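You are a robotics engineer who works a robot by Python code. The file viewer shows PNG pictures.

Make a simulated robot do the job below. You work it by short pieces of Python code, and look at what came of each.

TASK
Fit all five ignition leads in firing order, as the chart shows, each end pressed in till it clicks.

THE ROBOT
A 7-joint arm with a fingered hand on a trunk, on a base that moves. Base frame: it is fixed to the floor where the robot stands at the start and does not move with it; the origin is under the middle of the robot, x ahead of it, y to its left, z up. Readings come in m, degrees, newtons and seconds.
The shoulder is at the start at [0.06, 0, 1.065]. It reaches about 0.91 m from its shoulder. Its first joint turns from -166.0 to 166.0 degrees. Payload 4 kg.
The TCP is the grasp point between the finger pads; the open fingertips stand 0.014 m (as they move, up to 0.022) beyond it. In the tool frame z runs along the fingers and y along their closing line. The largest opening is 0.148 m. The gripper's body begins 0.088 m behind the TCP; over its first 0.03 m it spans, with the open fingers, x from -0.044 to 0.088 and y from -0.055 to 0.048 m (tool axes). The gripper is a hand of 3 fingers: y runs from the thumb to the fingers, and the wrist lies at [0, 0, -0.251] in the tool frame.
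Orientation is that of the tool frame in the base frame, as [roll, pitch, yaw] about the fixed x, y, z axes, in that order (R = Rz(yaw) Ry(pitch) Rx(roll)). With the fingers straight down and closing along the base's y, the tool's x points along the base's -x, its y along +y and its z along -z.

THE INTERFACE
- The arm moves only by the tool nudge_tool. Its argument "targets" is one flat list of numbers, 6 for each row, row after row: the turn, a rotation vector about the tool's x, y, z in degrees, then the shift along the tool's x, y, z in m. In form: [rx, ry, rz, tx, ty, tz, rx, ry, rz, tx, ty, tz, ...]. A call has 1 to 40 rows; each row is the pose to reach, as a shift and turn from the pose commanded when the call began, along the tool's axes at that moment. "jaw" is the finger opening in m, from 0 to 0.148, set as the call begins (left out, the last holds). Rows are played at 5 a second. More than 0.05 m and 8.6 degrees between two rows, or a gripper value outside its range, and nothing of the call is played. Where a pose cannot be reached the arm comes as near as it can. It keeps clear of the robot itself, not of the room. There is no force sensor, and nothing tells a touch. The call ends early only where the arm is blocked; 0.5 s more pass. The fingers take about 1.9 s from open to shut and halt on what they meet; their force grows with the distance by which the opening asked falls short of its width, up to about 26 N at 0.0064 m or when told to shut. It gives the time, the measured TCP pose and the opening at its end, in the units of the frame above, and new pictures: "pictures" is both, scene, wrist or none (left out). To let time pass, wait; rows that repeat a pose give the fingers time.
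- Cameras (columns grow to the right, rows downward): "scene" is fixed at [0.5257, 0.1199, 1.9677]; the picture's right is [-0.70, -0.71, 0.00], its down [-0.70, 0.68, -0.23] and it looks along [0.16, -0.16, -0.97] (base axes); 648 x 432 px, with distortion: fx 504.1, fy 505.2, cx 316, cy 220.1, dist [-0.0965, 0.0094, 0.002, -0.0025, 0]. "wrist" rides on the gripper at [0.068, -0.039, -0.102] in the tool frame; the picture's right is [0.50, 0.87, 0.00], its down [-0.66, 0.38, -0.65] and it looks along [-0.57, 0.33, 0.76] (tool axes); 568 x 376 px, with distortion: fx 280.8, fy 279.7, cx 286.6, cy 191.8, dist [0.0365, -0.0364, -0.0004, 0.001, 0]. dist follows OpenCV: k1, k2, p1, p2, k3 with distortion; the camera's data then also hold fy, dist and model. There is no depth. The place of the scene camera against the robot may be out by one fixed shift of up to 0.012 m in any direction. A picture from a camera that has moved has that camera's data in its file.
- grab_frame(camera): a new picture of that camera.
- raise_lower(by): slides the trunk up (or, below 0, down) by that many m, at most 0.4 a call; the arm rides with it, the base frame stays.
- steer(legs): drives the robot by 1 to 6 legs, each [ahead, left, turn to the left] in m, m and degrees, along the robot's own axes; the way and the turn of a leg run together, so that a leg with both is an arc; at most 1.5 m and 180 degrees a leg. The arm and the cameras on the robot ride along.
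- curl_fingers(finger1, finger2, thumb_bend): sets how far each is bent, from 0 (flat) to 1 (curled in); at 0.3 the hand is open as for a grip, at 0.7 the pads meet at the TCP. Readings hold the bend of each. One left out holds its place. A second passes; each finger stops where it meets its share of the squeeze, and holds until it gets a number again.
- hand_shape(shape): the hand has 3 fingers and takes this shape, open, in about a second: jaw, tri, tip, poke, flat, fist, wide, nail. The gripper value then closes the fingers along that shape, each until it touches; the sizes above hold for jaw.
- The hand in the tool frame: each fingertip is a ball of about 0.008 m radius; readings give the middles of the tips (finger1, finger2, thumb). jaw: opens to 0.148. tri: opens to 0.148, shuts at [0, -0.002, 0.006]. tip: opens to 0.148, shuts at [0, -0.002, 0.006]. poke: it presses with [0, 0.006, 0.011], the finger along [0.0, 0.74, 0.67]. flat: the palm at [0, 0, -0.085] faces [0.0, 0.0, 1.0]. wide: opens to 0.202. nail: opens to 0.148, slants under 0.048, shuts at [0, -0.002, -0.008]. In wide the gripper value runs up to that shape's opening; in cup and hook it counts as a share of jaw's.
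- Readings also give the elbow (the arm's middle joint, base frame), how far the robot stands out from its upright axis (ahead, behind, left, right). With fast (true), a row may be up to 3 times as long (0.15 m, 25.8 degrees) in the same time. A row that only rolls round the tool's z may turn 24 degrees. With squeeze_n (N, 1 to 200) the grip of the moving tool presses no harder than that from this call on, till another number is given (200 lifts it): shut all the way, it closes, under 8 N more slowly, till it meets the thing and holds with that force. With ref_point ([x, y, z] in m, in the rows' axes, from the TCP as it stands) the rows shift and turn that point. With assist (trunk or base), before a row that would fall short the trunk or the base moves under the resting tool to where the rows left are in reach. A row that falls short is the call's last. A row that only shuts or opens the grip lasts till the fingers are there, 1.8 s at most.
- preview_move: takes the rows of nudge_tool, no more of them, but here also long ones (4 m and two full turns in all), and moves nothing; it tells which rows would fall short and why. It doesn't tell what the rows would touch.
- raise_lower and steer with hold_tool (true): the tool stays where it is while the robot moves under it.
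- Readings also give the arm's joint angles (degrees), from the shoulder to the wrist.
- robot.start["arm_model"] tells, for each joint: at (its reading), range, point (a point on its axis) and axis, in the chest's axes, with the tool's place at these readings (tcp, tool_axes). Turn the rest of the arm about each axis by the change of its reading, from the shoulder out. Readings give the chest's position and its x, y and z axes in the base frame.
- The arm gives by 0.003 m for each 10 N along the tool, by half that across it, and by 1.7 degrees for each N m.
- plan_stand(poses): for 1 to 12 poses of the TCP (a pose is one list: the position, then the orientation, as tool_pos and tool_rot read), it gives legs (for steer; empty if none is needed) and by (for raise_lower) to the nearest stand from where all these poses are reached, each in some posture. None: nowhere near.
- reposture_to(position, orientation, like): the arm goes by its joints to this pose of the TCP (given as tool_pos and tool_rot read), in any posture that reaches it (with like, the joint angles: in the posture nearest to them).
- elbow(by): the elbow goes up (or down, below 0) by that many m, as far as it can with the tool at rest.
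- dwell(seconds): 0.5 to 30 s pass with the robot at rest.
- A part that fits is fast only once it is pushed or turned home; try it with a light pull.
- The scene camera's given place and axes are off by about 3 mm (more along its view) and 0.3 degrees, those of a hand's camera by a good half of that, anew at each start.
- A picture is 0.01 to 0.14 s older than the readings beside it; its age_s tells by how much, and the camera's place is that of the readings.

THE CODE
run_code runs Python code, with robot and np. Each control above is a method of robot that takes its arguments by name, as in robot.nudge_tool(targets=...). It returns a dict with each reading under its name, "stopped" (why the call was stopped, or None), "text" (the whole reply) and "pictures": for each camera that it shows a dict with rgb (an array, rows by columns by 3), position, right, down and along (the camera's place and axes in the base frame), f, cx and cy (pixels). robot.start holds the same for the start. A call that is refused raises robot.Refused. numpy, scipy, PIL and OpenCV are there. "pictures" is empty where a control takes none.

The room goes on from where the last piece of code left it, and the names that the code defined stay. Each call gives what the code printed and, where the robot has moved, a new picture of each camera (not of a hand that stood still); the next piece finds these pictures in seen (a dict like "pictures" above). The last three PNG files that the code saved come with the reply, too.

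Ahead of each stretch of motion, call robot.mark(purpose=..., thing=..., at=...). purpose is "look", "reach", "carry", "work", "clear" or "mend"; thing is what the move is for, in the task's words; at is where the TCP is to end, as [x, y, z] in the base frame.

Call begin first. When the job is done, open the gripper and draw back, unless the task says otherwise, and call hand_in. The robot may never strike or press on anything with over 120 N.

Request:
begin()

```text
The code runs in /workdir/runs/start0.
t: 0.0
tool_pos: [0.3976, -0.0181, 1.1705]
tool_rot: [-180.0, 0.0, -180.0]
opening: 0.148
shape: jaw
bend: [0.3, 0.3, 0.3]
fingertips: [[0.071, 0.0418, 0.0061], [-0.0703, 0.0409, 0.0064], [-0.0001, -0.0815, 0.0066]]
joint angles: [-16.7, -4.6, -18.4, 97.7, -1.4, 86.7, -91.5]
elbow: [0.0709, -0.0087, 1.403]
trunk travel left (down, up): [-0.5, 0.09]
robot x, y, heading: [0.0047, 0.0008, -0.0]
stands out: [0.478, 0.285, 0.315, 0.261]
chest position: [-0.001, -0.0003, 1.0649]
chest axes: [[1.0, 0.0, 0.0], [0.0, 1.0, -0.0001], [0.0, 0.0001, 1.0]]
at 0 s; pictures: scene, wrist
```

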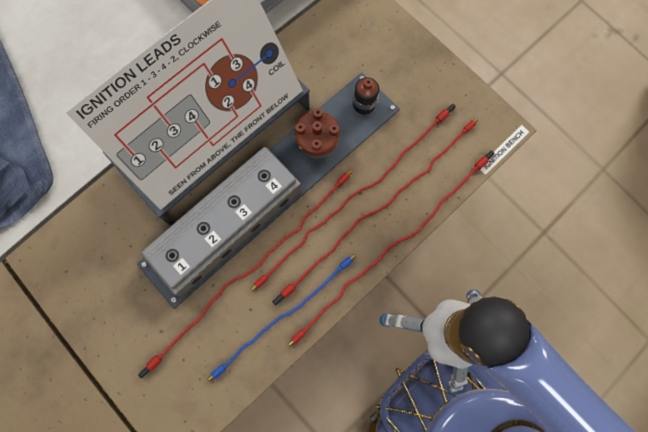

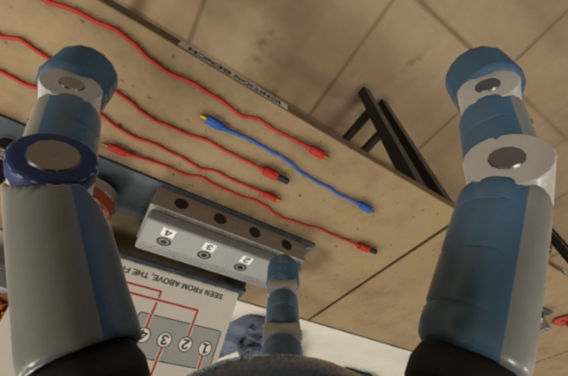

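```python
from PIL import Image
import cv2, os, json
s=robot.start
print(s.keys())
for k,v in s.items():
    if k not in('pictures','text'): print(k,v)
for c,p in s['pictures'].items():
    print(c,{k:v for k,v in p.items() if k!='rgb'})
def crop(img,x0,y0,x1,y1,z,name):
    im=Image.fromarray(img).crop((x0,y0,x1,y1)).resize((int((x1-x0)*z),int((y1-y0)*z)),Image.BICUBIC); im.save(name)
sc=s['pictures']['scene']['rgb']
crop(sc,50,0,330,220,4,'a.png')
crop(sc,260,50,540,260,4,'b.png')
crop(sc,110,140,390,400,4,'c.png')
print(os.getcwd(),os.listdir('.'))
```

```text
dict_keys(['stopped', 'text', 't', 'tool_pos', 'tool_rot', 'opening', 'shape', 'bend', 'fingertips', 'joint angles', 'elbow', 'trunk travel left (down, up)', 'robot x, y, heading', 'stands out', 'chest position', 'chest axes', 'pictures', 'arm_model'])
stopped None
t 0.0
tool_pos [0.3976, -0.0181, 1.1705]
tool_rot [-180.0, 0.0, -180.0]
opening 0.148
shape jaw
bend [0.3, 0.3, 0.3]
fingertips [[0.071, 0.0418, 0.0061], [-0.0703, 0.0409, 0.0064], [-0.0001, -0.0815, 0.0066]]
joint angles [-16.7, -4.6, -18.4, 97.7, -1.4, 86.7, -91.5]
elbow [0.0709, -0.0087, 1.403]
trunk travel left (down, up) [-0.5, 0.09]
robot x, y, heading [0.0047, 0.0008, -0.0]
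stands out [0.478, 0.285, 0.315, 0.261]
chest position [-0.001, -0.0003, 1.0649]
chest axes [[1.0, 0.0, 0.0], [0.0, 1.0, -0.0001], [0.0, 0.0001, 1.0]]
arm_model {'at': [-16.72, -4.58, -18.41, 97.66, -1.44, 86.68, -91.55], 'range': [[-164.0, 164.0], [-84.0, 118.0], [-147.0, 147.0], [2.0, 147.0], [-164.0, 164.0], [-115.0, 115.0], [-172.0, 172.0]], 'point': [[0.06, -0.0001, -0.1617], [0.06, -0.0001, 0.0002], [0.0523, -0.0024, 0.1009], [0.0707, -0.0089, 0.3385], [0.176, -0.0127, 0.3689], [0.3955, -0.0186, 0.3562], [0.3955, -0.0186, 0.2862]], 'axis': [[0.0, 0.0001, -1.0], [-0.2877, 0.9577, 0.0001], [-0.0764, -0.023, 0.9968], [0.0284, 0.9993, 0.0253], [0.998, -0.0269, -0.0579], [0.027, 0.9996, 0.0001], [0.0, 0.0001, -1.0]], 'slides': [False, False, False, False, False, False, False], 'tcp': [0.3955, -0.0186, 0.1055], 'tool_axes': [[-1.0, 0.0, 0.0], [0.0, 1.0, 0.0001], [0.0, 0.0001, -1.0]]}
scene {'position': array([0.5257, 0.1199, 1.9677]), 'right': array([-0.6996, -0.7145,  0.    ]), 'down': array([-0.6956,  0.6811, -0.2286]), 'along': array([ 0.1633, -0.1599, -0.9735]), 'f': 504.1, 'cx': 316.0, 'cy': 220.1, 'fy': 505.2, 'dist': array([-0.0965,  0.0094,  0.002 , -0.0025,  0.    ]), 'model': 'radial', 'age_s': 0.093}
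wrist {'position': array([ 0.3274, -0.0562,  1.2736]), 'right': array([-0.4992,  0.8665,  0.    ]), 'down': array([0.6561, 0.3779, 0.6532]), 'along': array([ 0.566 ,  0.3261, -0.7571]), 'f': 280.8, 'cx': 286.6, 'cy': 191.8, 'fy': 279.7, 'dist': array([ 0.0365, -0.0364, -0.0004,  0.001 ,  0.    ]), 'model': 'radial', 'age_s': 0.065}
/workdir/runs/start0 ['now.json', '.link', '.new', 'a.png', '.mark', 'c.png', '.shown', 'printed.txt', 'pics', 'b.png']
at 0 s; pictures: a.png, b.png, c.png
```

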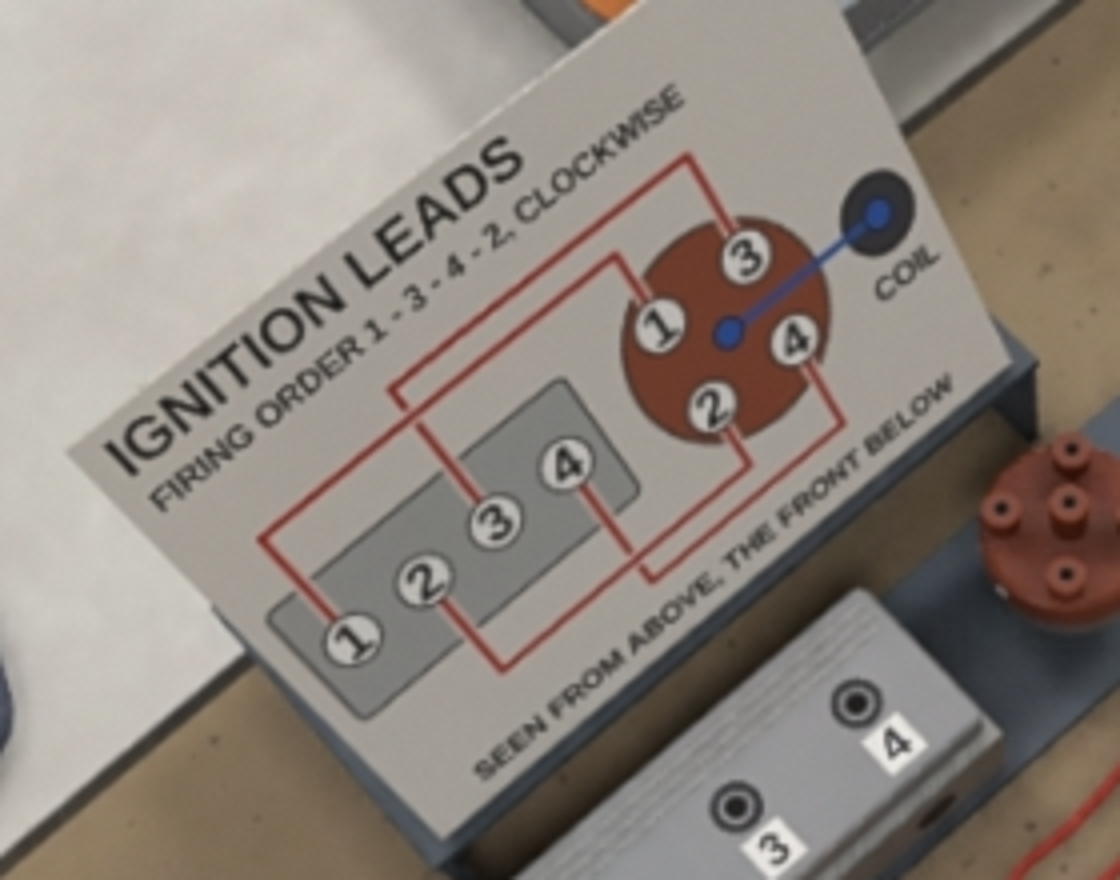

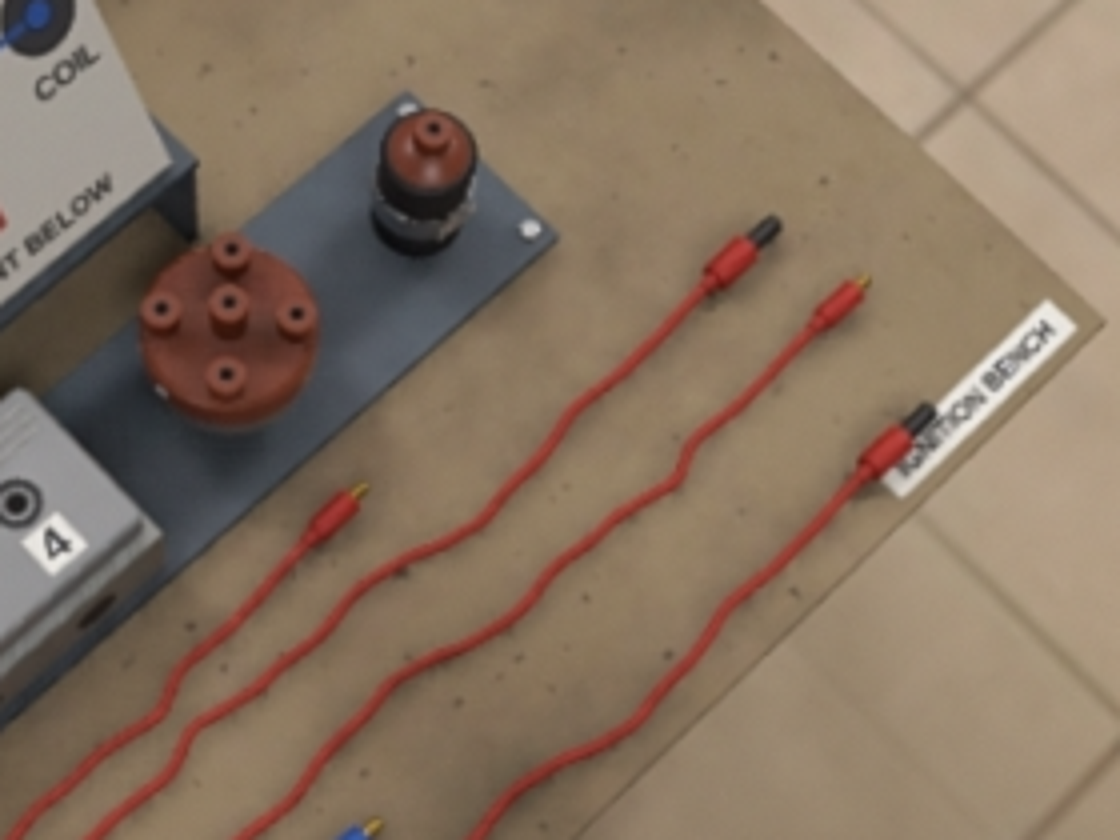

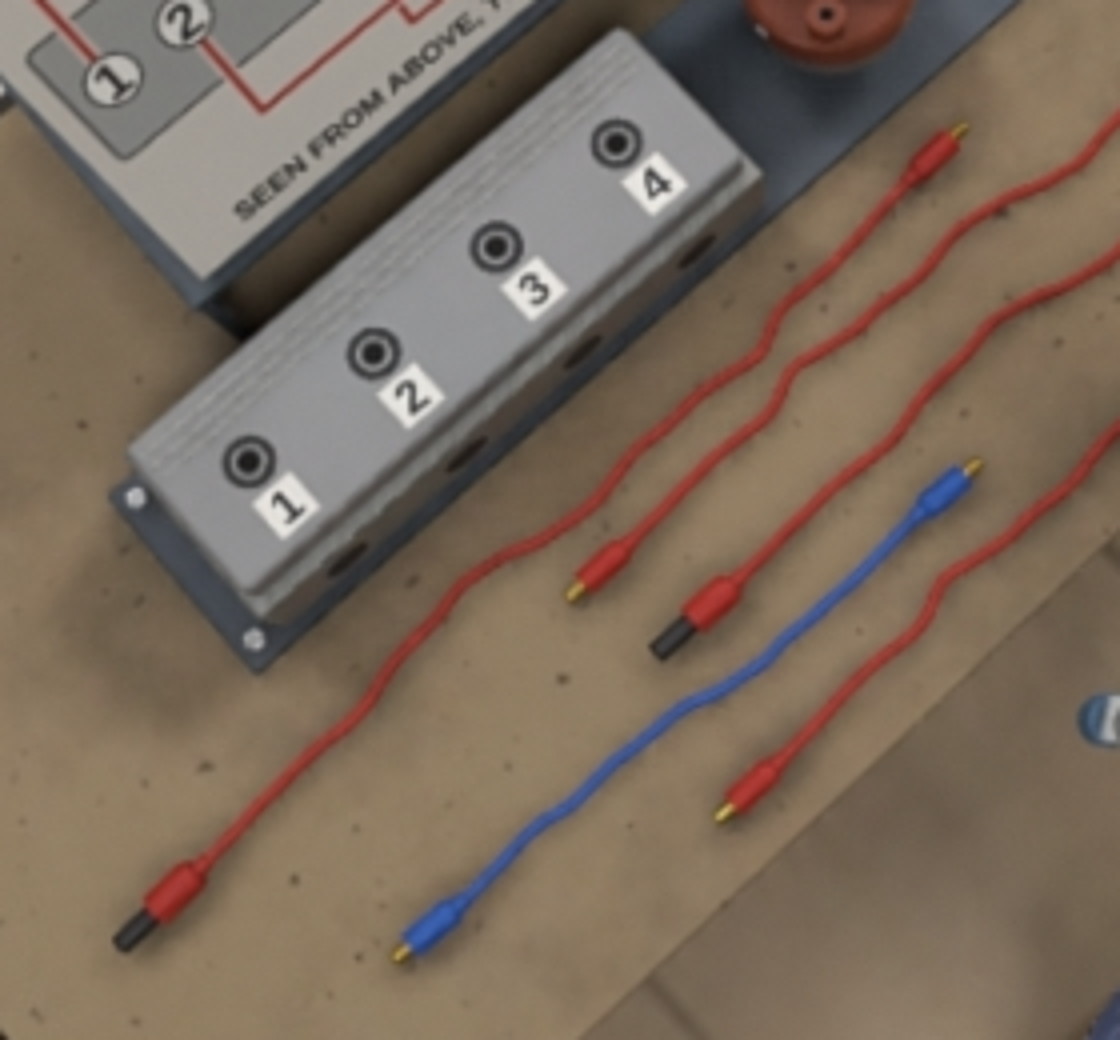

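```python
from scipy.spatial.transform import Rotation as Rot
def K_of(p): return np.array([[p['f'],0,p['cx']],[0,p.get('fy',p['f']),p['cy']],[0,0,1.]])
def Rc(p): return np.array([p['right'],p['down'],p['along']])
def ray(p,uv):
    n=cv2.undistortPoints(np.array(uv,float).reshape(-1,1,2),K_of(p),np.array(p['dist'])).reshape(-1,2)
    d=np.c_[n,np.ones(len(n))]@Rc(p)
    d/=np.linalg.norm(d,axis=1)[:,None]
    return d[0] if np.ndim(uv)==1 else d
def proj(p,X):
    X=np.array(X,float); Y=(X.reshape(-1,3)-p['position'])@Rc(p).T
    uv,_=cv2.projectPoints(Y,np.zeros(3),np.zeros(3),K_of(p),np.array(p['dist']))
    uv=uv.reshape(-1,2)
    return uv[0] if X.ndim==1 else uv
def onz(p,uv,z):
    d=ray(p,uv); o=np.array(p['position'])
    if d.ndim==1: return o+d*(z-o[2])/d[2]
    return o+d*((z-o[2])/d[:,2])[:,None]
def tri(obs):
    A=np.zeros((3,3));b=np.zeros(3)
    for p,uv in obs:
        d=ray(p,uv);M=np.eye(3)-np.outer(d,d);A+=M;b+=M@p['position']
    X=np.linalg.solve(A,b)
    return X,[np.round(proj(p,X)-np.array(uv),1) for p,uv in obs]
def avg(cam,n=8):
    ps=[robot.grab_frame(camera=cam)['pictures'][cam] for i in range(n)]
    p=dict(ps[-1]); p['rgb']=np.clip(np.mean([q['rgb'] for q in ps],0)+.5,0,255).astype(np.uint8); return p
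from PIL import ImageDraw
def view(p,x0,y0,x1,y1,z,name,marks=None,step=10,gam=1.0):
    img=p['rgb']
    if gam!=1: img=(255*(img/255.)**gam).astype(np.uint8)
    im=Image.fromarray(img).crop((x0,y0,x1,y1)).resize((int((x1-x0)*z),int((y1-y0)*z)),Image.BICUBIC)
    d=ImageDraw.Draw(im)
    for x in range((x0//step+1)*step,x1,step):
        X=(x-x0+.5)*z; d.line([(X,0),(X,6)],fill=(255,255,0)); d.text((X-8,7),str(x),fill=(255,255,0))
    for y in range((y0//step+1)*step,y1,step):
        Y=(y-y0+.5)*z; d.line([(0,Y),(6,Y)],fill=(255,255,0)); d.text((8,Y-5),str(y),fill=(255,255,0))
    if marks is not None:
        for m in marks:
            X=(m[0]-x0+.5)*z;Y=(m[1]-y0+.5)*z
            d.ellipse([X-1.5,Y-1.5,X+1.5,Y+1.5],fill=(0,255,0))
    im.save(name)
r=robot.grab_frame(camera='scene'); print(r.keys(), r.get('t'))
S0=avg('scene'); W0=avg('wrist')
print(robot.grab_frame(camera='scene')['text'])
view(W0,80,90,400,310,4,'a.png',step=20)
view(W0,0,0,568,376,2,'b.png',step=20)
view(S0,0,0,648,432,2,'c.png',step=20)
```

```text
dict_keys(['stopped', 'text', 'taken', 'pictures']) None
taken
at 0 s; pictures: a.png, b.png, c.png
```

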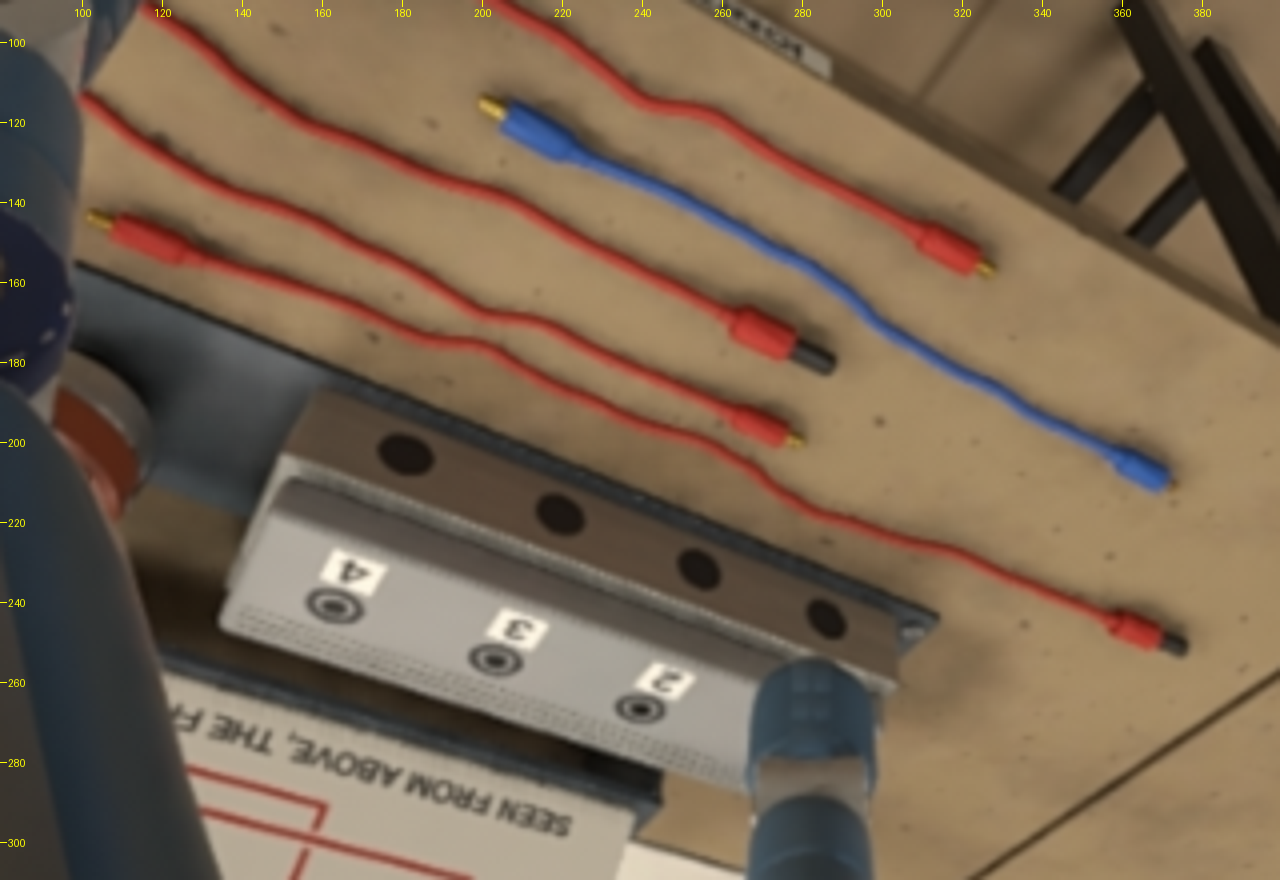

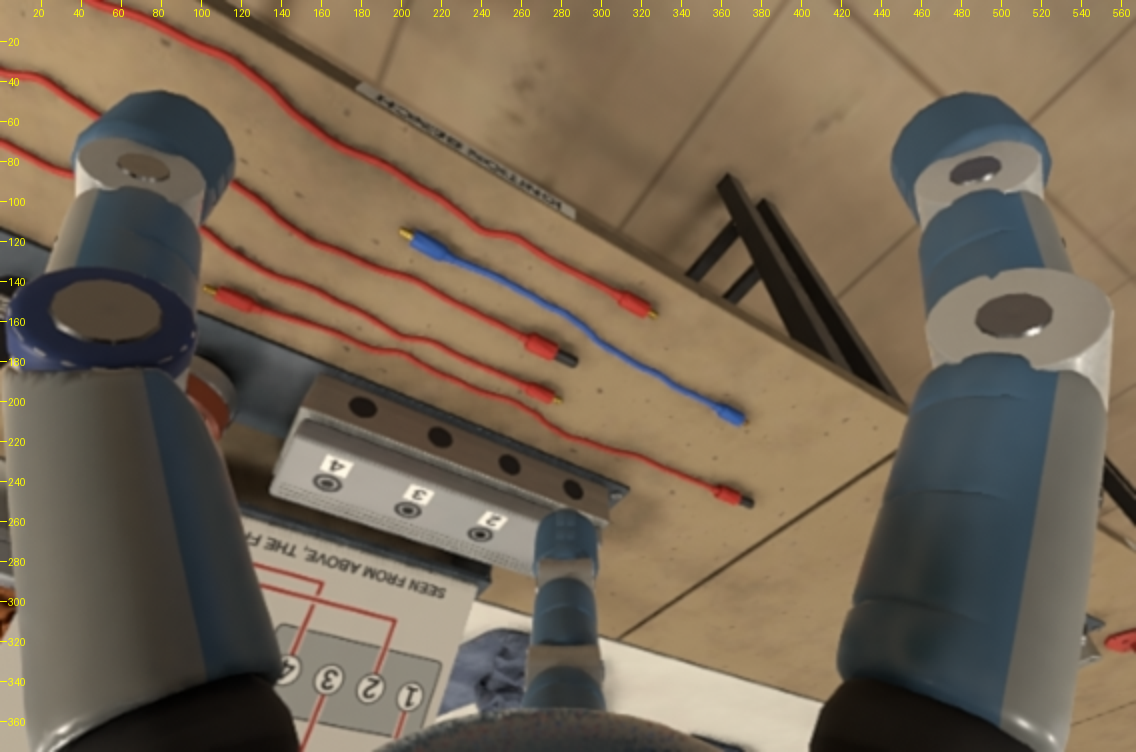

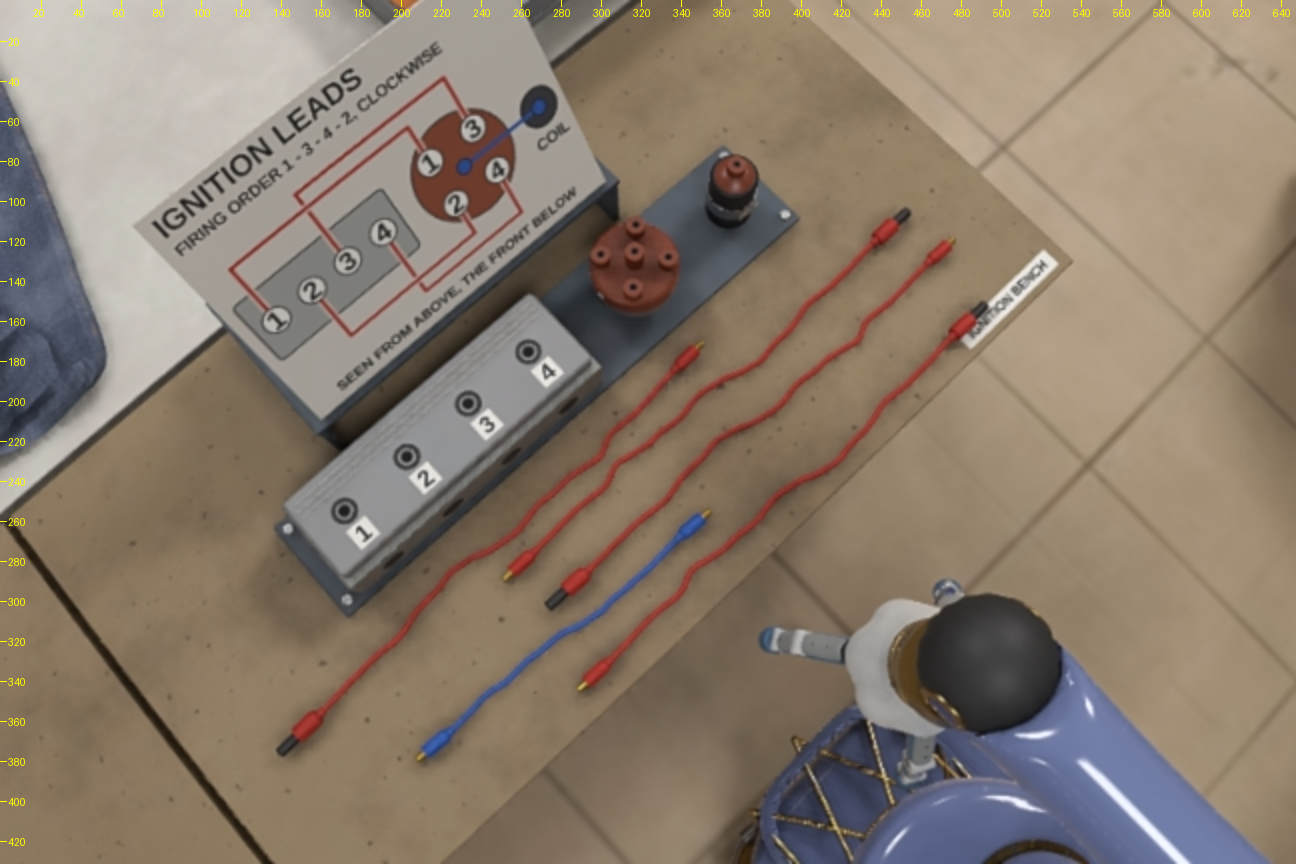

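```python
np.set_printoptions(precision=4,suppress=True,linewidth=150)
def w4(x,y): return (x/4+80-.5,y/4+90-.5)
def c4(x,y): return (x/4+110-.5,y/4+140-.5)
def b4(x,y): return (x/4+260-.5,y/4+50-.5)
pairs={'p4':(c4(616,144),w4(335,607)),'p3':(c4(496,247),w4(496,660)),'p2':(c4(373,354),w4(640,709)),
'A brass tip':(c4(966,127),w4(88,216)),'A black tip':(c4(120,946),w4(1186,648)),
'B brass':(c4(570,598),w4(803,442)),'C black':(c4(656,654),w4(834,365)),'blue R':(c4(980,462),w4(480,101)),'blue L':(c4(396,959),w4(1177,485)),'D brass':(c4(719,818),w4(995,271)),
'screw':(c4(254,638),w4(912,630)),'speck':(c4(562,679),w4(880,422)),'speck2':(c4(790,266),w4(374,337)),'speck3':(c4(294,880),w4(1111,556))}
for k,(a,b) in pairs.items():
    print(k,*tri([(S0,a),(W0,b)]))
view(S0,285,65,405,165,10,'a.png')
view(S0,420,90,510,190,10,'b.png')
view(S0,125,320,245,395,10,'c.png')
```

```text
p4 [ 0.8623 -0.0463  0.8912] [array([ 0.5, -0.6]), array([0.9, 0.1])]
p3 [0.8656 0.0422 0.8906] [array([ 0.3, -0.6]), array([0.7, 0. ])]
p2 [0.8684 0.131  0.8908] [array([ 0.4, -0.8]), array([ 0.9, -0. ])]
A brass tip [ 0.7481 -0.2191  0.8049] [array([ 0.6, -0.5]), array([1.2, 0.4])]
A black tip [0.7428 0.4625 0.8033] [array([ 0. , -0.5]), array([ 0.5, -0.1])]
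B brass [0.7084 0.1473 0.8018] [array([ 0.1, -0.2]), array([ 0.2, -0. ])]
C black [0.6504 0.1338 0.8029] [array([ 0. , -0.2]), array([ 0.2, -0. ])]
blue R [ 0.5985 -0.078   0.8034] [array([ 0.2, -0.3]), array([0.5, 0.1])]
blue L [0.6292 0.3547 0.8011] [array([-0. , -0.2]), array([ 0.3, -0. ])]
D brass [0.5583 0.1721 0.8039] [array([-0. ,  0.3]), array([-0.2,  0.1])]
screw [0.8195 0.2933 0.8029] [array([ 0.1, -0.6]), array([ 0.6, -0. ])]
speck [0.6793 0.1819 0.7934] [array([ 0.1, -0.5]), array([ 0.5, -0. ])]
speck2 [ 0.7631 -0.0833  0.793 ] [array([ 0.3, -0.4]), array([0.7, 0.1])]
speck3 [0.7031 0.3686 0.7934] [array([ 0. , -0.6]), array([ 0.5, -0.1])]
at 0 s; pictures: a.png, b.png, c.png
```

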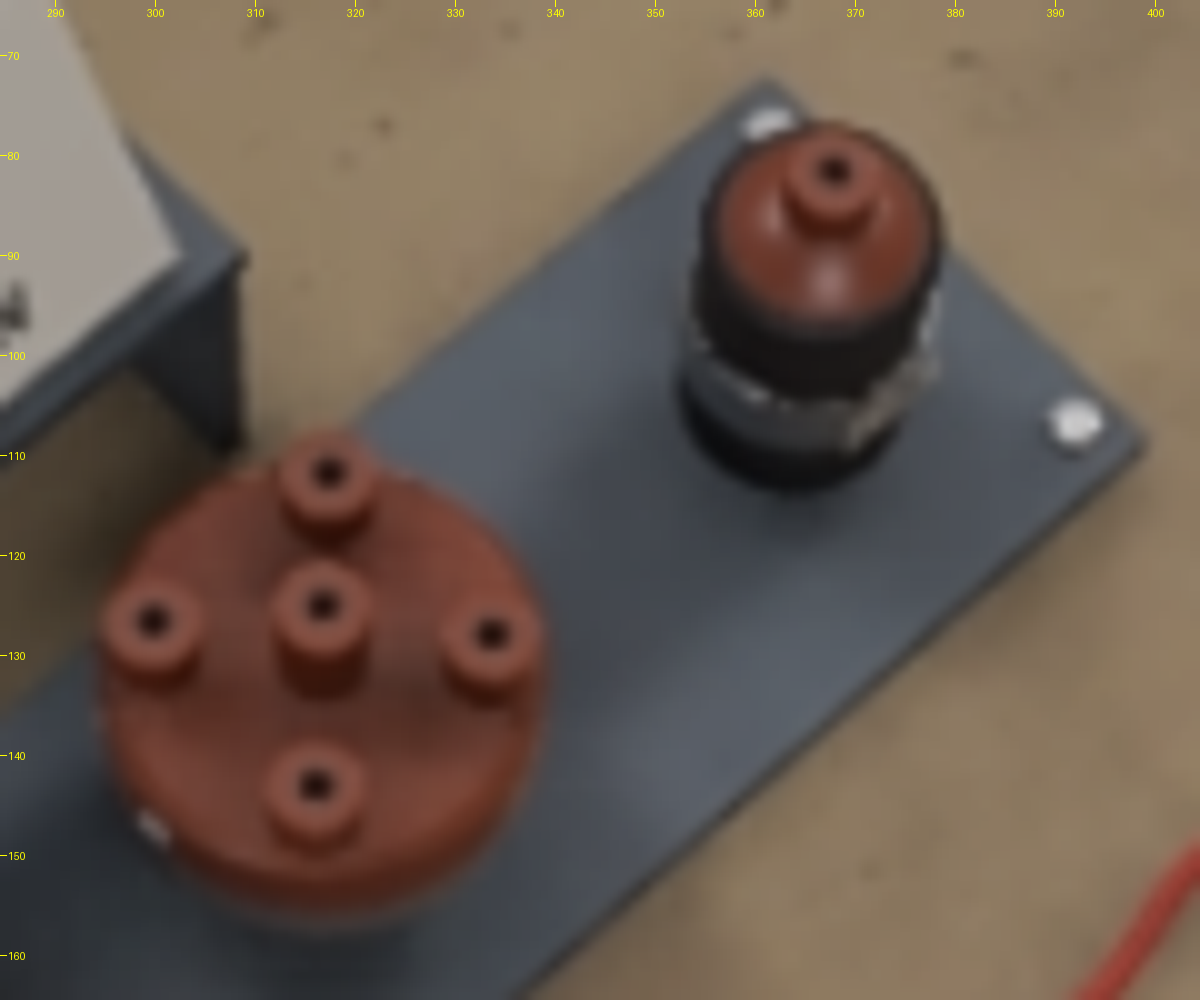

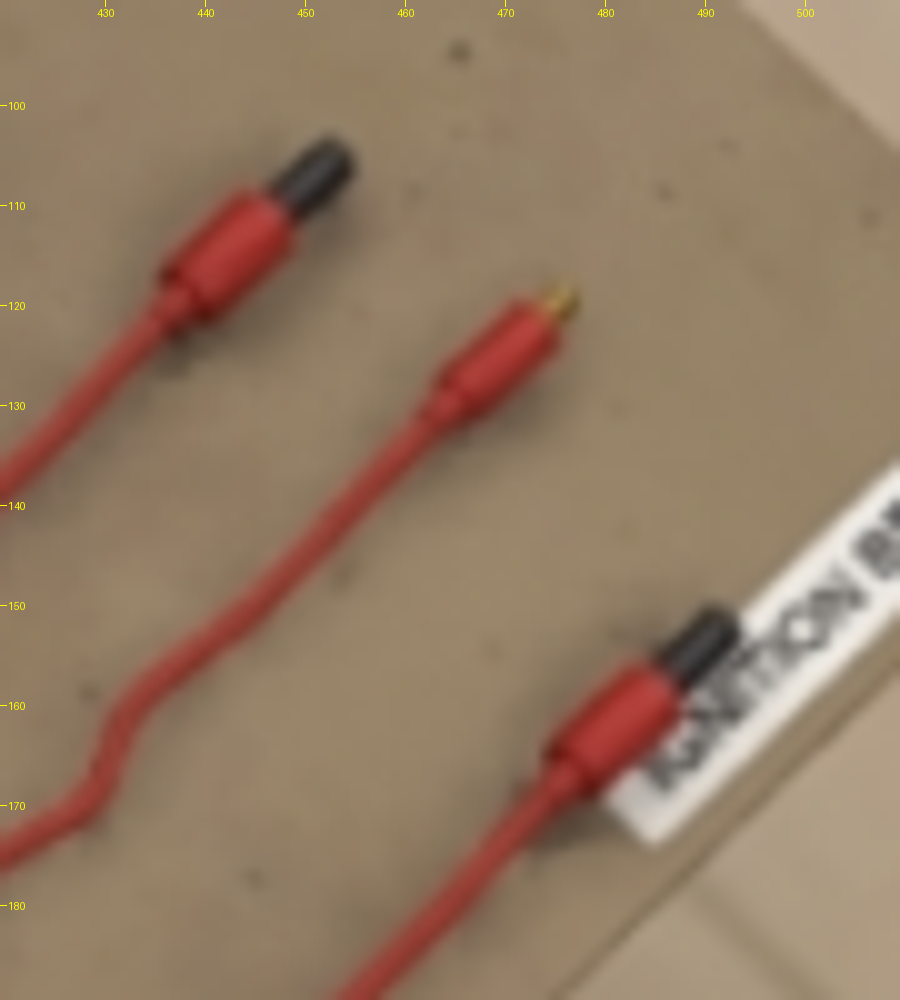

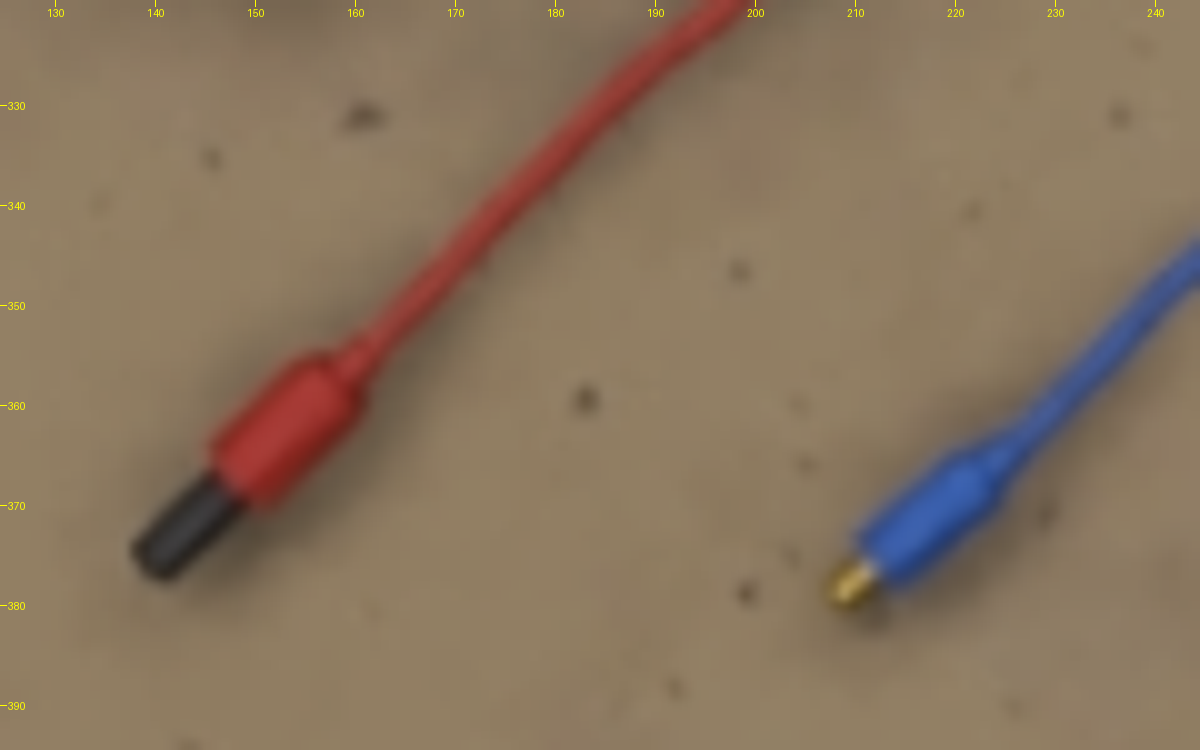

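```python
def ortho(p,z,xr,yr,res,name,grid=0.05,marks=None,gam=1):
    xs=np.arange(xr[1],xr[0],-res); ys=np.arange(yr[1],yr[0],-res)
    X,Y=np.meshgrid(xs,ys,indexing='ij')
    uv=proj(p,np.c_[X.ravel(),Y.ravel(),np.full(X.size,z)]).reshape(len(xs),len(ys),2).astype(np.float32)
    img=cv2.remap(p['rgb'],uv[...,0],uv[...,1],cv2.INTER_CUBIC)
    if gam!=1: img=(255*(img/255.)**gam).astype(np.uint8)
    im=Image.fromarray(img);d=ImageDraw.Draw(im)
    for x in np.arange(np.ceil(xr[0]/grid)*grid,xr[1],grid):
        r=(xr[1]-x)/res; d.line([(0,r),(8,r)],fill=(255,255,0)); d.text((10,r-5),'%.3f'%x,fill=(255,255,0))
    for y in np.arange(np.ceil(yr[0]/grid)*grid,yr[1],grid):
        c=(yr[1]-y)/res; d.line([(c,0),(c,8)],fill=(255,255,0)); d.text((c-12,10),'%.3f'%y,fill=(255,255,0))
    if marks is not None:
        for m in marks:
            r=(xr[1]-m[0])/res;c=(yr[1]-m[1])/res; d.ellipse([c-1.5,r-1.5,c+1.5,r+1.5],fill=(0,255,0))
    if name: im.save(name)
    return img
_=ortho(S0,0.802,(0.45,1.15),(-0.65,0.6),0.0008,'a.png')
for z in (0.88,0.89,0.90,0.91,0.92):
    print(z,[onz(S0,uv,z)[:2] for uv in [(299.8,126.6),(317.4,111.7),(333.7,127.9),(316,142.9),(316.8,125.1),(367.9,81.6)]])
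print(onz(S0,c4(249,461),0.891))
print('coil base', onz(S0,(363.8,102.5),0.80))
```

```text
0.88 [array([ 0.8939, -0.188 ]), array([ 0.8922, -0.2437]), array([ 0.8364, -0.2421]), array([ 0.8385, -0.1865]), array([ 0.8689, -0.2189]), array([ 0.8641, -0.3857])]
0.89 [array([ 0.8905, -0.1851]), array([ 0.8888, -0.2404]), array([ 0.8335, -0.2388]), array([ 0.8356, -0.1837]), array([ 0.8657, -0.2158]), array([ 0.861 , -0.3811])]
0.9 [array([ 0.8871, -0.1823]), array([ 0.8854, -0.2371]), array([ 0.8307, -0.2354]), array([ 0.8328, -0.1809]), array([ 0.8626, -0.2127]), array([ 0.8578, -0.3764])]
0.91 [array([ 0.8837, -0.1795]), array([ 0.8821, -0.2337]), array([ 0.8278, -0.2321]), array([ 0.8299, -0.178 ]), array([ 0.8594, -0.2095]), array([ 0.8547, -0.3718])]
0.92 [array([ 0.8803, -0.1767]), array([ 0.8787, -0.2304]), array([ 0.825 , -0.2288]), array([ 0.827 , -0.1752]), array([ 0.8563, -0.2064]), array([ 0.8516, -0.3671])]
[0.8705 0.2208 0.891 ]
coil base [ 0.8552 -0.3728  0.8   ]
at 0 s; pictures: a.png
```

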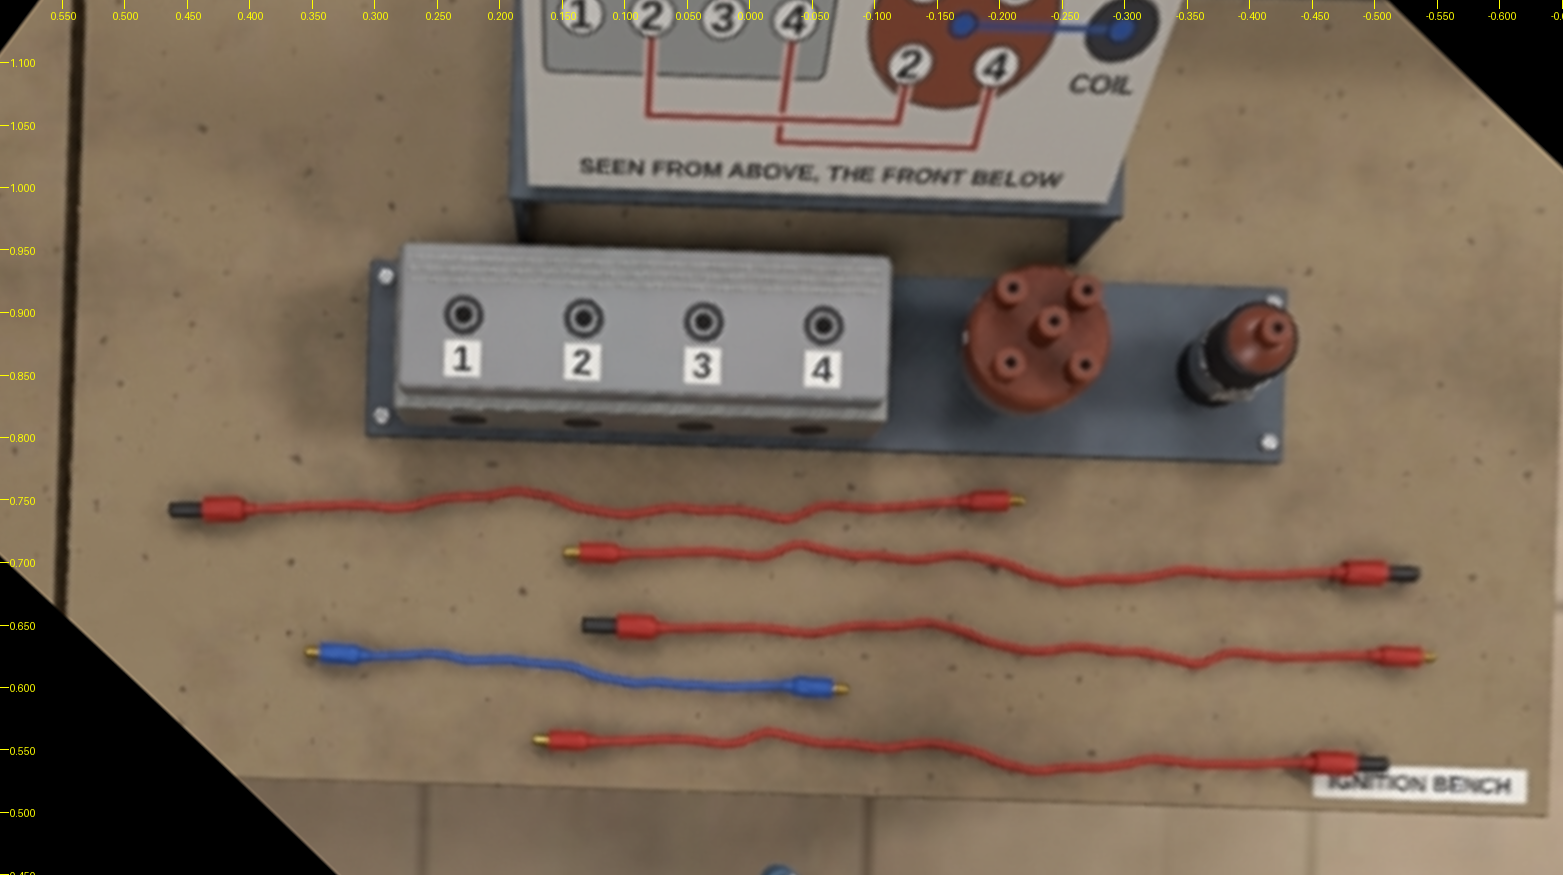

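```python
def pose_of(r): return np.array(r['tool_pos'],float), Rot.from_euler('xyz',r['tool_rot'],degrees=True).as_matrix()
P0,R0=pose_of(s)
tipsW=[P0+R0@np.array(t) for t in s['fingertips']]
uv=proj(W0,np.array(tipsW)); print(uv, proj(S0,np.array(tipsW)))
def sphere_marks(p,C,r,n=24):
    d=C-p['position']; D=np.linalg.norm(d); d=d/D
    e1=np.cross(d,[0.3,0.2,1]);e1/=np.linalg.norm(e1);e2=np.cross(d,e1)
    t=np.linspace(0,2*np.pi,n,endpoint=False)
    k=r/D
    return proj(p,C-d*r*k+r*np.sqrt(1-k*k)*(np.outer(np.cos(t),e1)+np.outer(np.sin(t),e2)))
mk=np.vstack([sphere_marks(W0,c,0.008) for c in tipsW])
view(W0,420,30,568,200,6,'a.png',marks=mk,gam=0.7)
view(W0,230,235,340,376,7,'b.png',marks=mk,gam=0.7)
view(S0,365,275,505,405,8,'c.png',marks=np.vstack([sphere_marks(S0,c,0.008) for c in tipsW]))
AM=s['arm_model']
def fk(q,full=False):
    R=np.eye(3);t=np.zeros(3);pts=[]
    for i in range(7):
        a=np.array(AM['axis'][i]);a=a/np.linalg.norm(a);p=np.array(AM['point'][i])
        pts.append(R@p+t)
        Ri=Rot.from_rotvec(a*np.radians(q[i]-AM['at'][i])).as_matrix()
        t=t+R@(p-Ri@p);R=R@Ri
    P=R@np.array(AM['tcp'])+t; T=R@np.array(AM['tool_axes']).T
    return (P,T,pts) if full else (P,T)
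from scipy.optimize import least_squares
lo,hi=np.array(AM['range']).T
def ik(P,R,chest,q0):
    def f(q):
        p,T=fk(q); return np.r_[(p+chest-P)*1000,Rot.from_matrix(T@R.T).as_rotvec()*300,0.01*(q-q0),0.02*q[2]]
    o=least_squares(f,np.clip(q0,lo+1,hi-1),bounds=(lo,hi)); return o.x,np.linalg.norm(o.fun[:6])
def R_pick(az,phi):
    a=np.array([np.cos(np.radians(az)),np.sin(np.radians(az)),0]);c,s_=np.cos(np.radians(phi)),np.sin(np.radians(phi))
    z=c*a+s_*np.array([0,0,-1.]); y=-(s_*a+c*np.array([0,0,1.])); return np.c_[np.cross(y,z),y,z]
def R_ins(az,phi):
    h=np.array([np.cos(np.radians(az)),np.sin(np.radians(az)),0]);c,s_=np.cos(np.radians(phi)),np.sin(np.radians(phi))
    z=s_*h+c*np.array([0,0,-1.]); y=c*h+s_*np.array([0,0,1.]); return np.c_[np.cross(y,z),y,z]
ch=np.array([0.19,-0.05,1.065]); q0=np.array([0,20,0,90,0,50,0.])
for nm,P,R in [('Ablk',(0.743,0.40,0.82),R_pick(90,42)),('Abr',(0.748,-0.17,0.82),R_pick(-90,42)),('Bbr',(0.708,0.10,0.82),R_pick(90,42)),('Bblk',(0.69,-0.47,0.82),R_pick(-90,42)),('Dbr',(0.558,0.13,0.82),R_pick(90,42)),('Dblk',(0.54,-0.45,0.82),R_pick(-90,42)),('blueR',(0.6,-0.04,0.82),R_pick(-90,42)),
 ('p1',(0.87,0.22,0.92),R_ins(0,42)),('p1v',(0.87,0.22,0.92),R_ins(0,15)),('t1',(0.887,-0.18,0.93),R_ins(0,42)),('t1v',(0.887,-0.18,0.93),R_ins(0,10)),('coil',(0.855,-0.37,0.94),R_ins(0,42)),('coilv',(0.855,-0.37,0.94),R_ins(0,15))]:
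    q,e=ik(np.array(P),R,ch,q0); print(nm,np.round(q),round(e,2),np.round(fk(q,True)[2][3]+ch,2))
```

```text
[[469.2544  82.9801]
 [284.1018 267.0312]
 [ 97.4856  82.9838]] [[450.4399 386.7773]
 [385.7478 320.6951]
 [469.8219 297.4335]]
Ablk [-23.  61.   9.  76.  65.  39.  64.] 0.0 [0.54 0.08 1.2 ]
Abr [-11.  54.  -4.  93. -55.  58. -41.] 0.0 [0.54 0.   1.24]
Bbr [  8.  49.   5. 104.  61.  53.  35.] 0.0 [ 0.53 -0.09  1.26]
Bblk [ 21.  53. -10.  94. -77.  36. -49.] 0.0 [ 0.52 -0.16  1.24]
Dbr [  4.  39.   3. 136.  83.  46.   8.] 0.0 [ 0.49 -0.07  1.31]
Dblk [  32.   41.   -5.  125. -115.   38.  -15.] 0.01 [ 0.46 -0.19  1.29]
blueR [-29.  44.   0. 117. -49.  59. -19.] 0.0 [0.48 0.08 1.28]
p1 [-46.  45. -22.  87. -26.  16.  57.] 0.01 [0.44 0.13 1.28]
p1v [-27.  56.  -1.  52.  -6.  59.  28.] 0.0 [0.52 0.08 1.23]
t1 [ 30.  38.  20.  98.   3.   6. -22.] 0.01 [ 0.46 -0.16  1.31]
t1v [ 13.  52.   0.  56.   2.  62. -13.] 0.0 [ 0.53 -0.11  1.24]
coil [ 46.  44.  15.  82.  37.  24. -68.] 0.01 [ 0.44 -0.23  1.28]
coilv [ 31.  58.   1.  44.   7.  65. -33.] 0.01 [ 0.51 -0.21  1.21]
at 0 s; pictures: a.png, b.png, c.png
```

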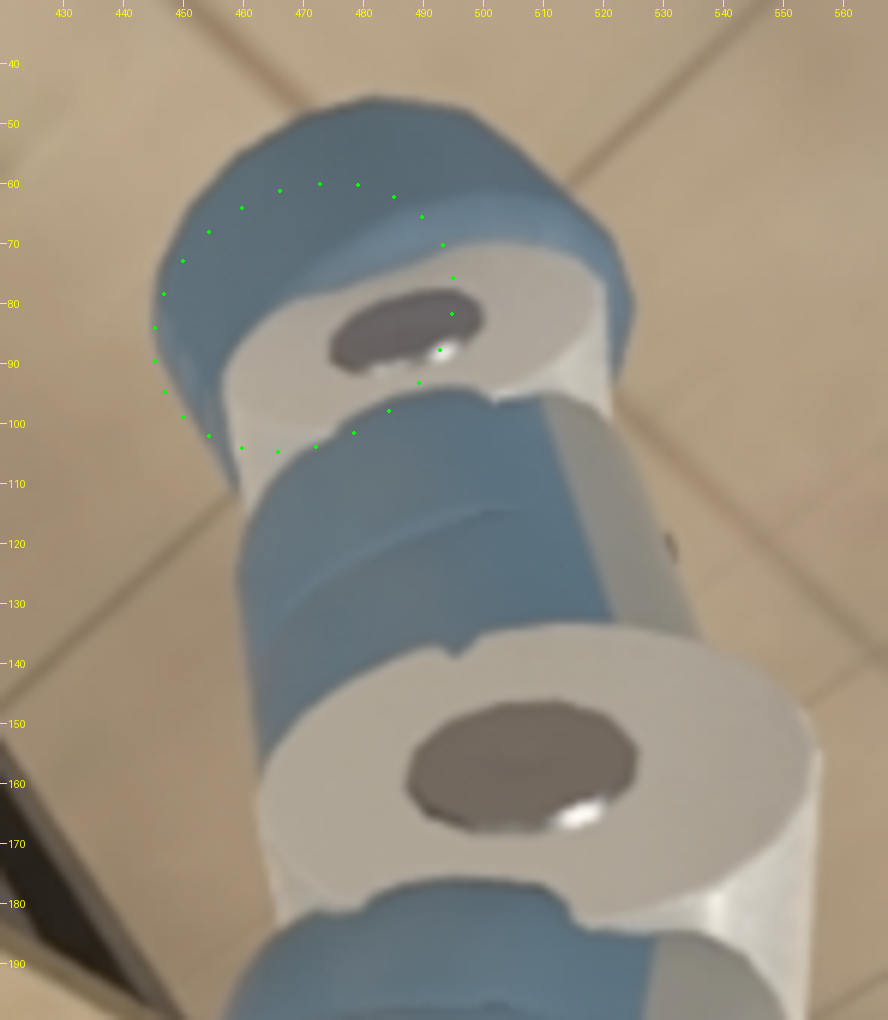

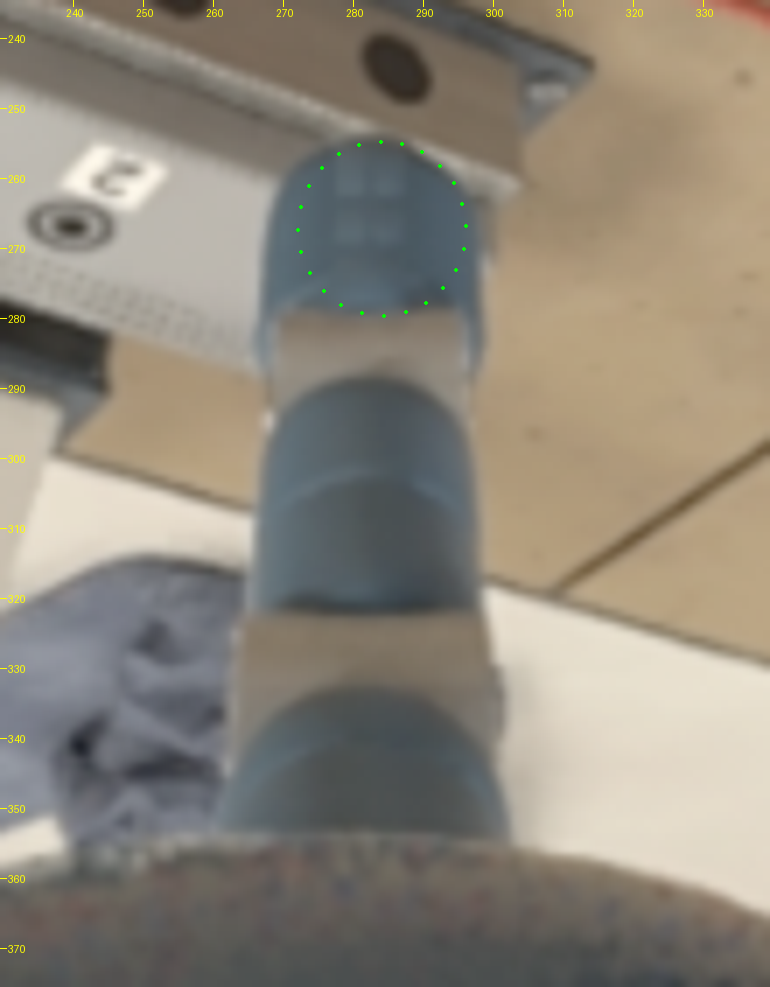

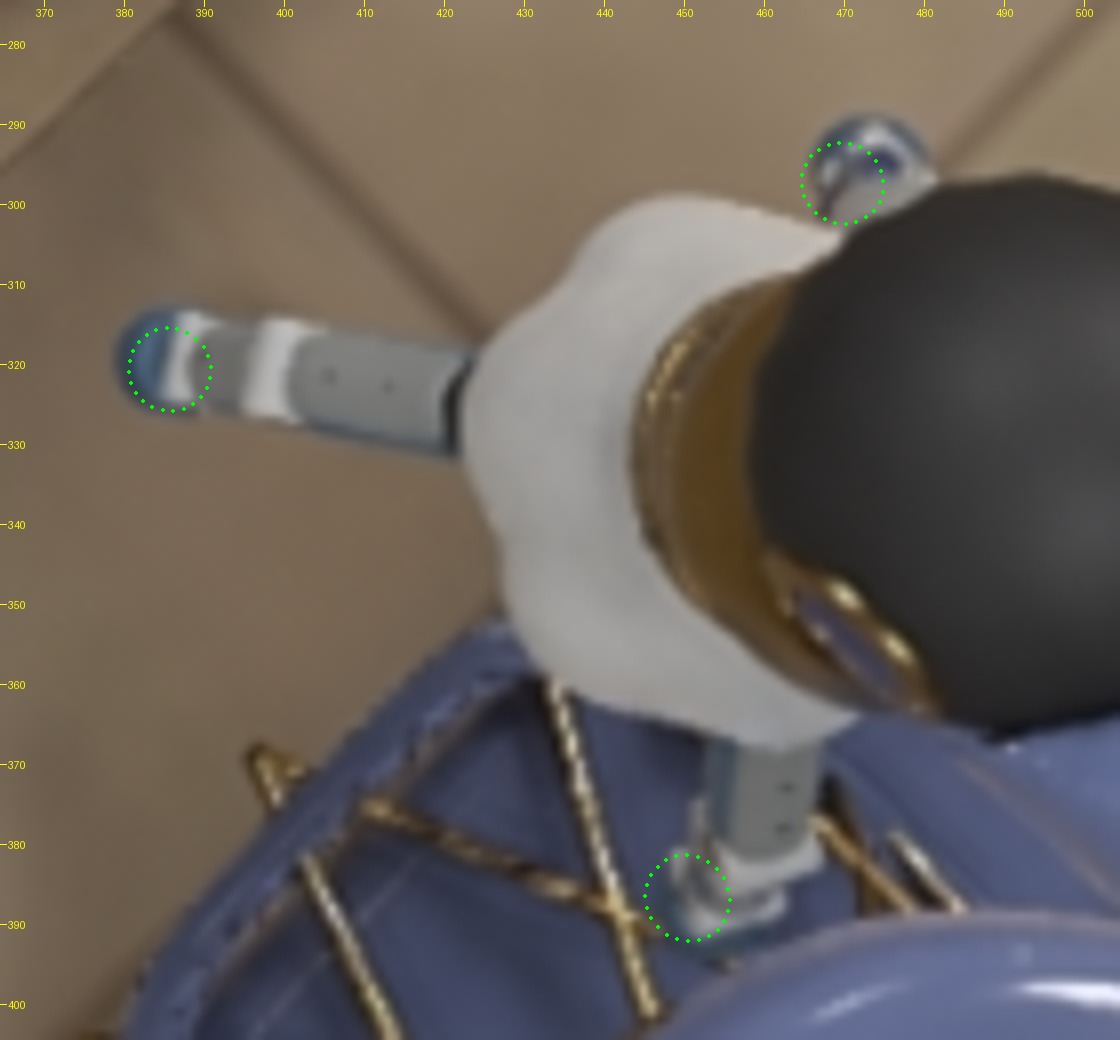

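```python
robot.mark(purpose='reach',thing='ignition lead for cylinder 1',at=[0.588,-0.068,1.17])
r=robot.steer(legs=[[0.19,-0.05,0]])
print(r['text'])
S1=avg('scene');W1=avg('wrist'); r1=r
print({k:v for k,v in W1.items() if k!='rgb'})
view(W1,0,0,568,376,2.5,'a.png',step=20)
```

```text
t: 2.1
tool_pos: [0.5873, -0.0668, 1.17]
tool_rot: [-180.0, 0.0, -180.0]
opening: 0.148
shape: jaw
bend: [0.3, 0.3, 0.3]
fingertips: [[0.071, 0.0418, 0.0061], [-0.0703, 0.0409, 0.0064], [-0.0001, -0.0815, 0.0066]]
joint angles: [-16.7, -4.6, -18.4, 97.7, -1.4, 86.7, -91.5]
elbow: [0.2625, -0.0576, 1.4023]
trunk travel left (down, up): [-0.5, 0.09]
robot x, y, heading: [0.1921, -0.0458, -0.1]
stands out: [0.479, 0.341, 0.315, 0.306]
chest position: [0.1912, -0.0501, 1.065]
chest axes: [[1.0, 0.0005, -0.0003], [-0.0005, 1.0, -0.0001], [0.0003, 0.0001, 1.0]]
{'position': array([ 0.5186, -0.1049,  1.2722]), 'right': array([-0.4994,  0.8664,  0.0002]), 'down': array([0.6557, 0.3778, 0.6537]), 'along': array([ 0.5662,  0.3266, -0.7568]), 'f': 280.8, 'cx': 286.6, 'cy': 191.8, 'fy': 279.7, 'dist': array([ 0.0365, -0.0364, -0.0004,  0.001 ,  0.    ]), 'model': 'radial', 'age_s': 0.071}
at 2 s; pictures: scene, wrist, a.png
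```

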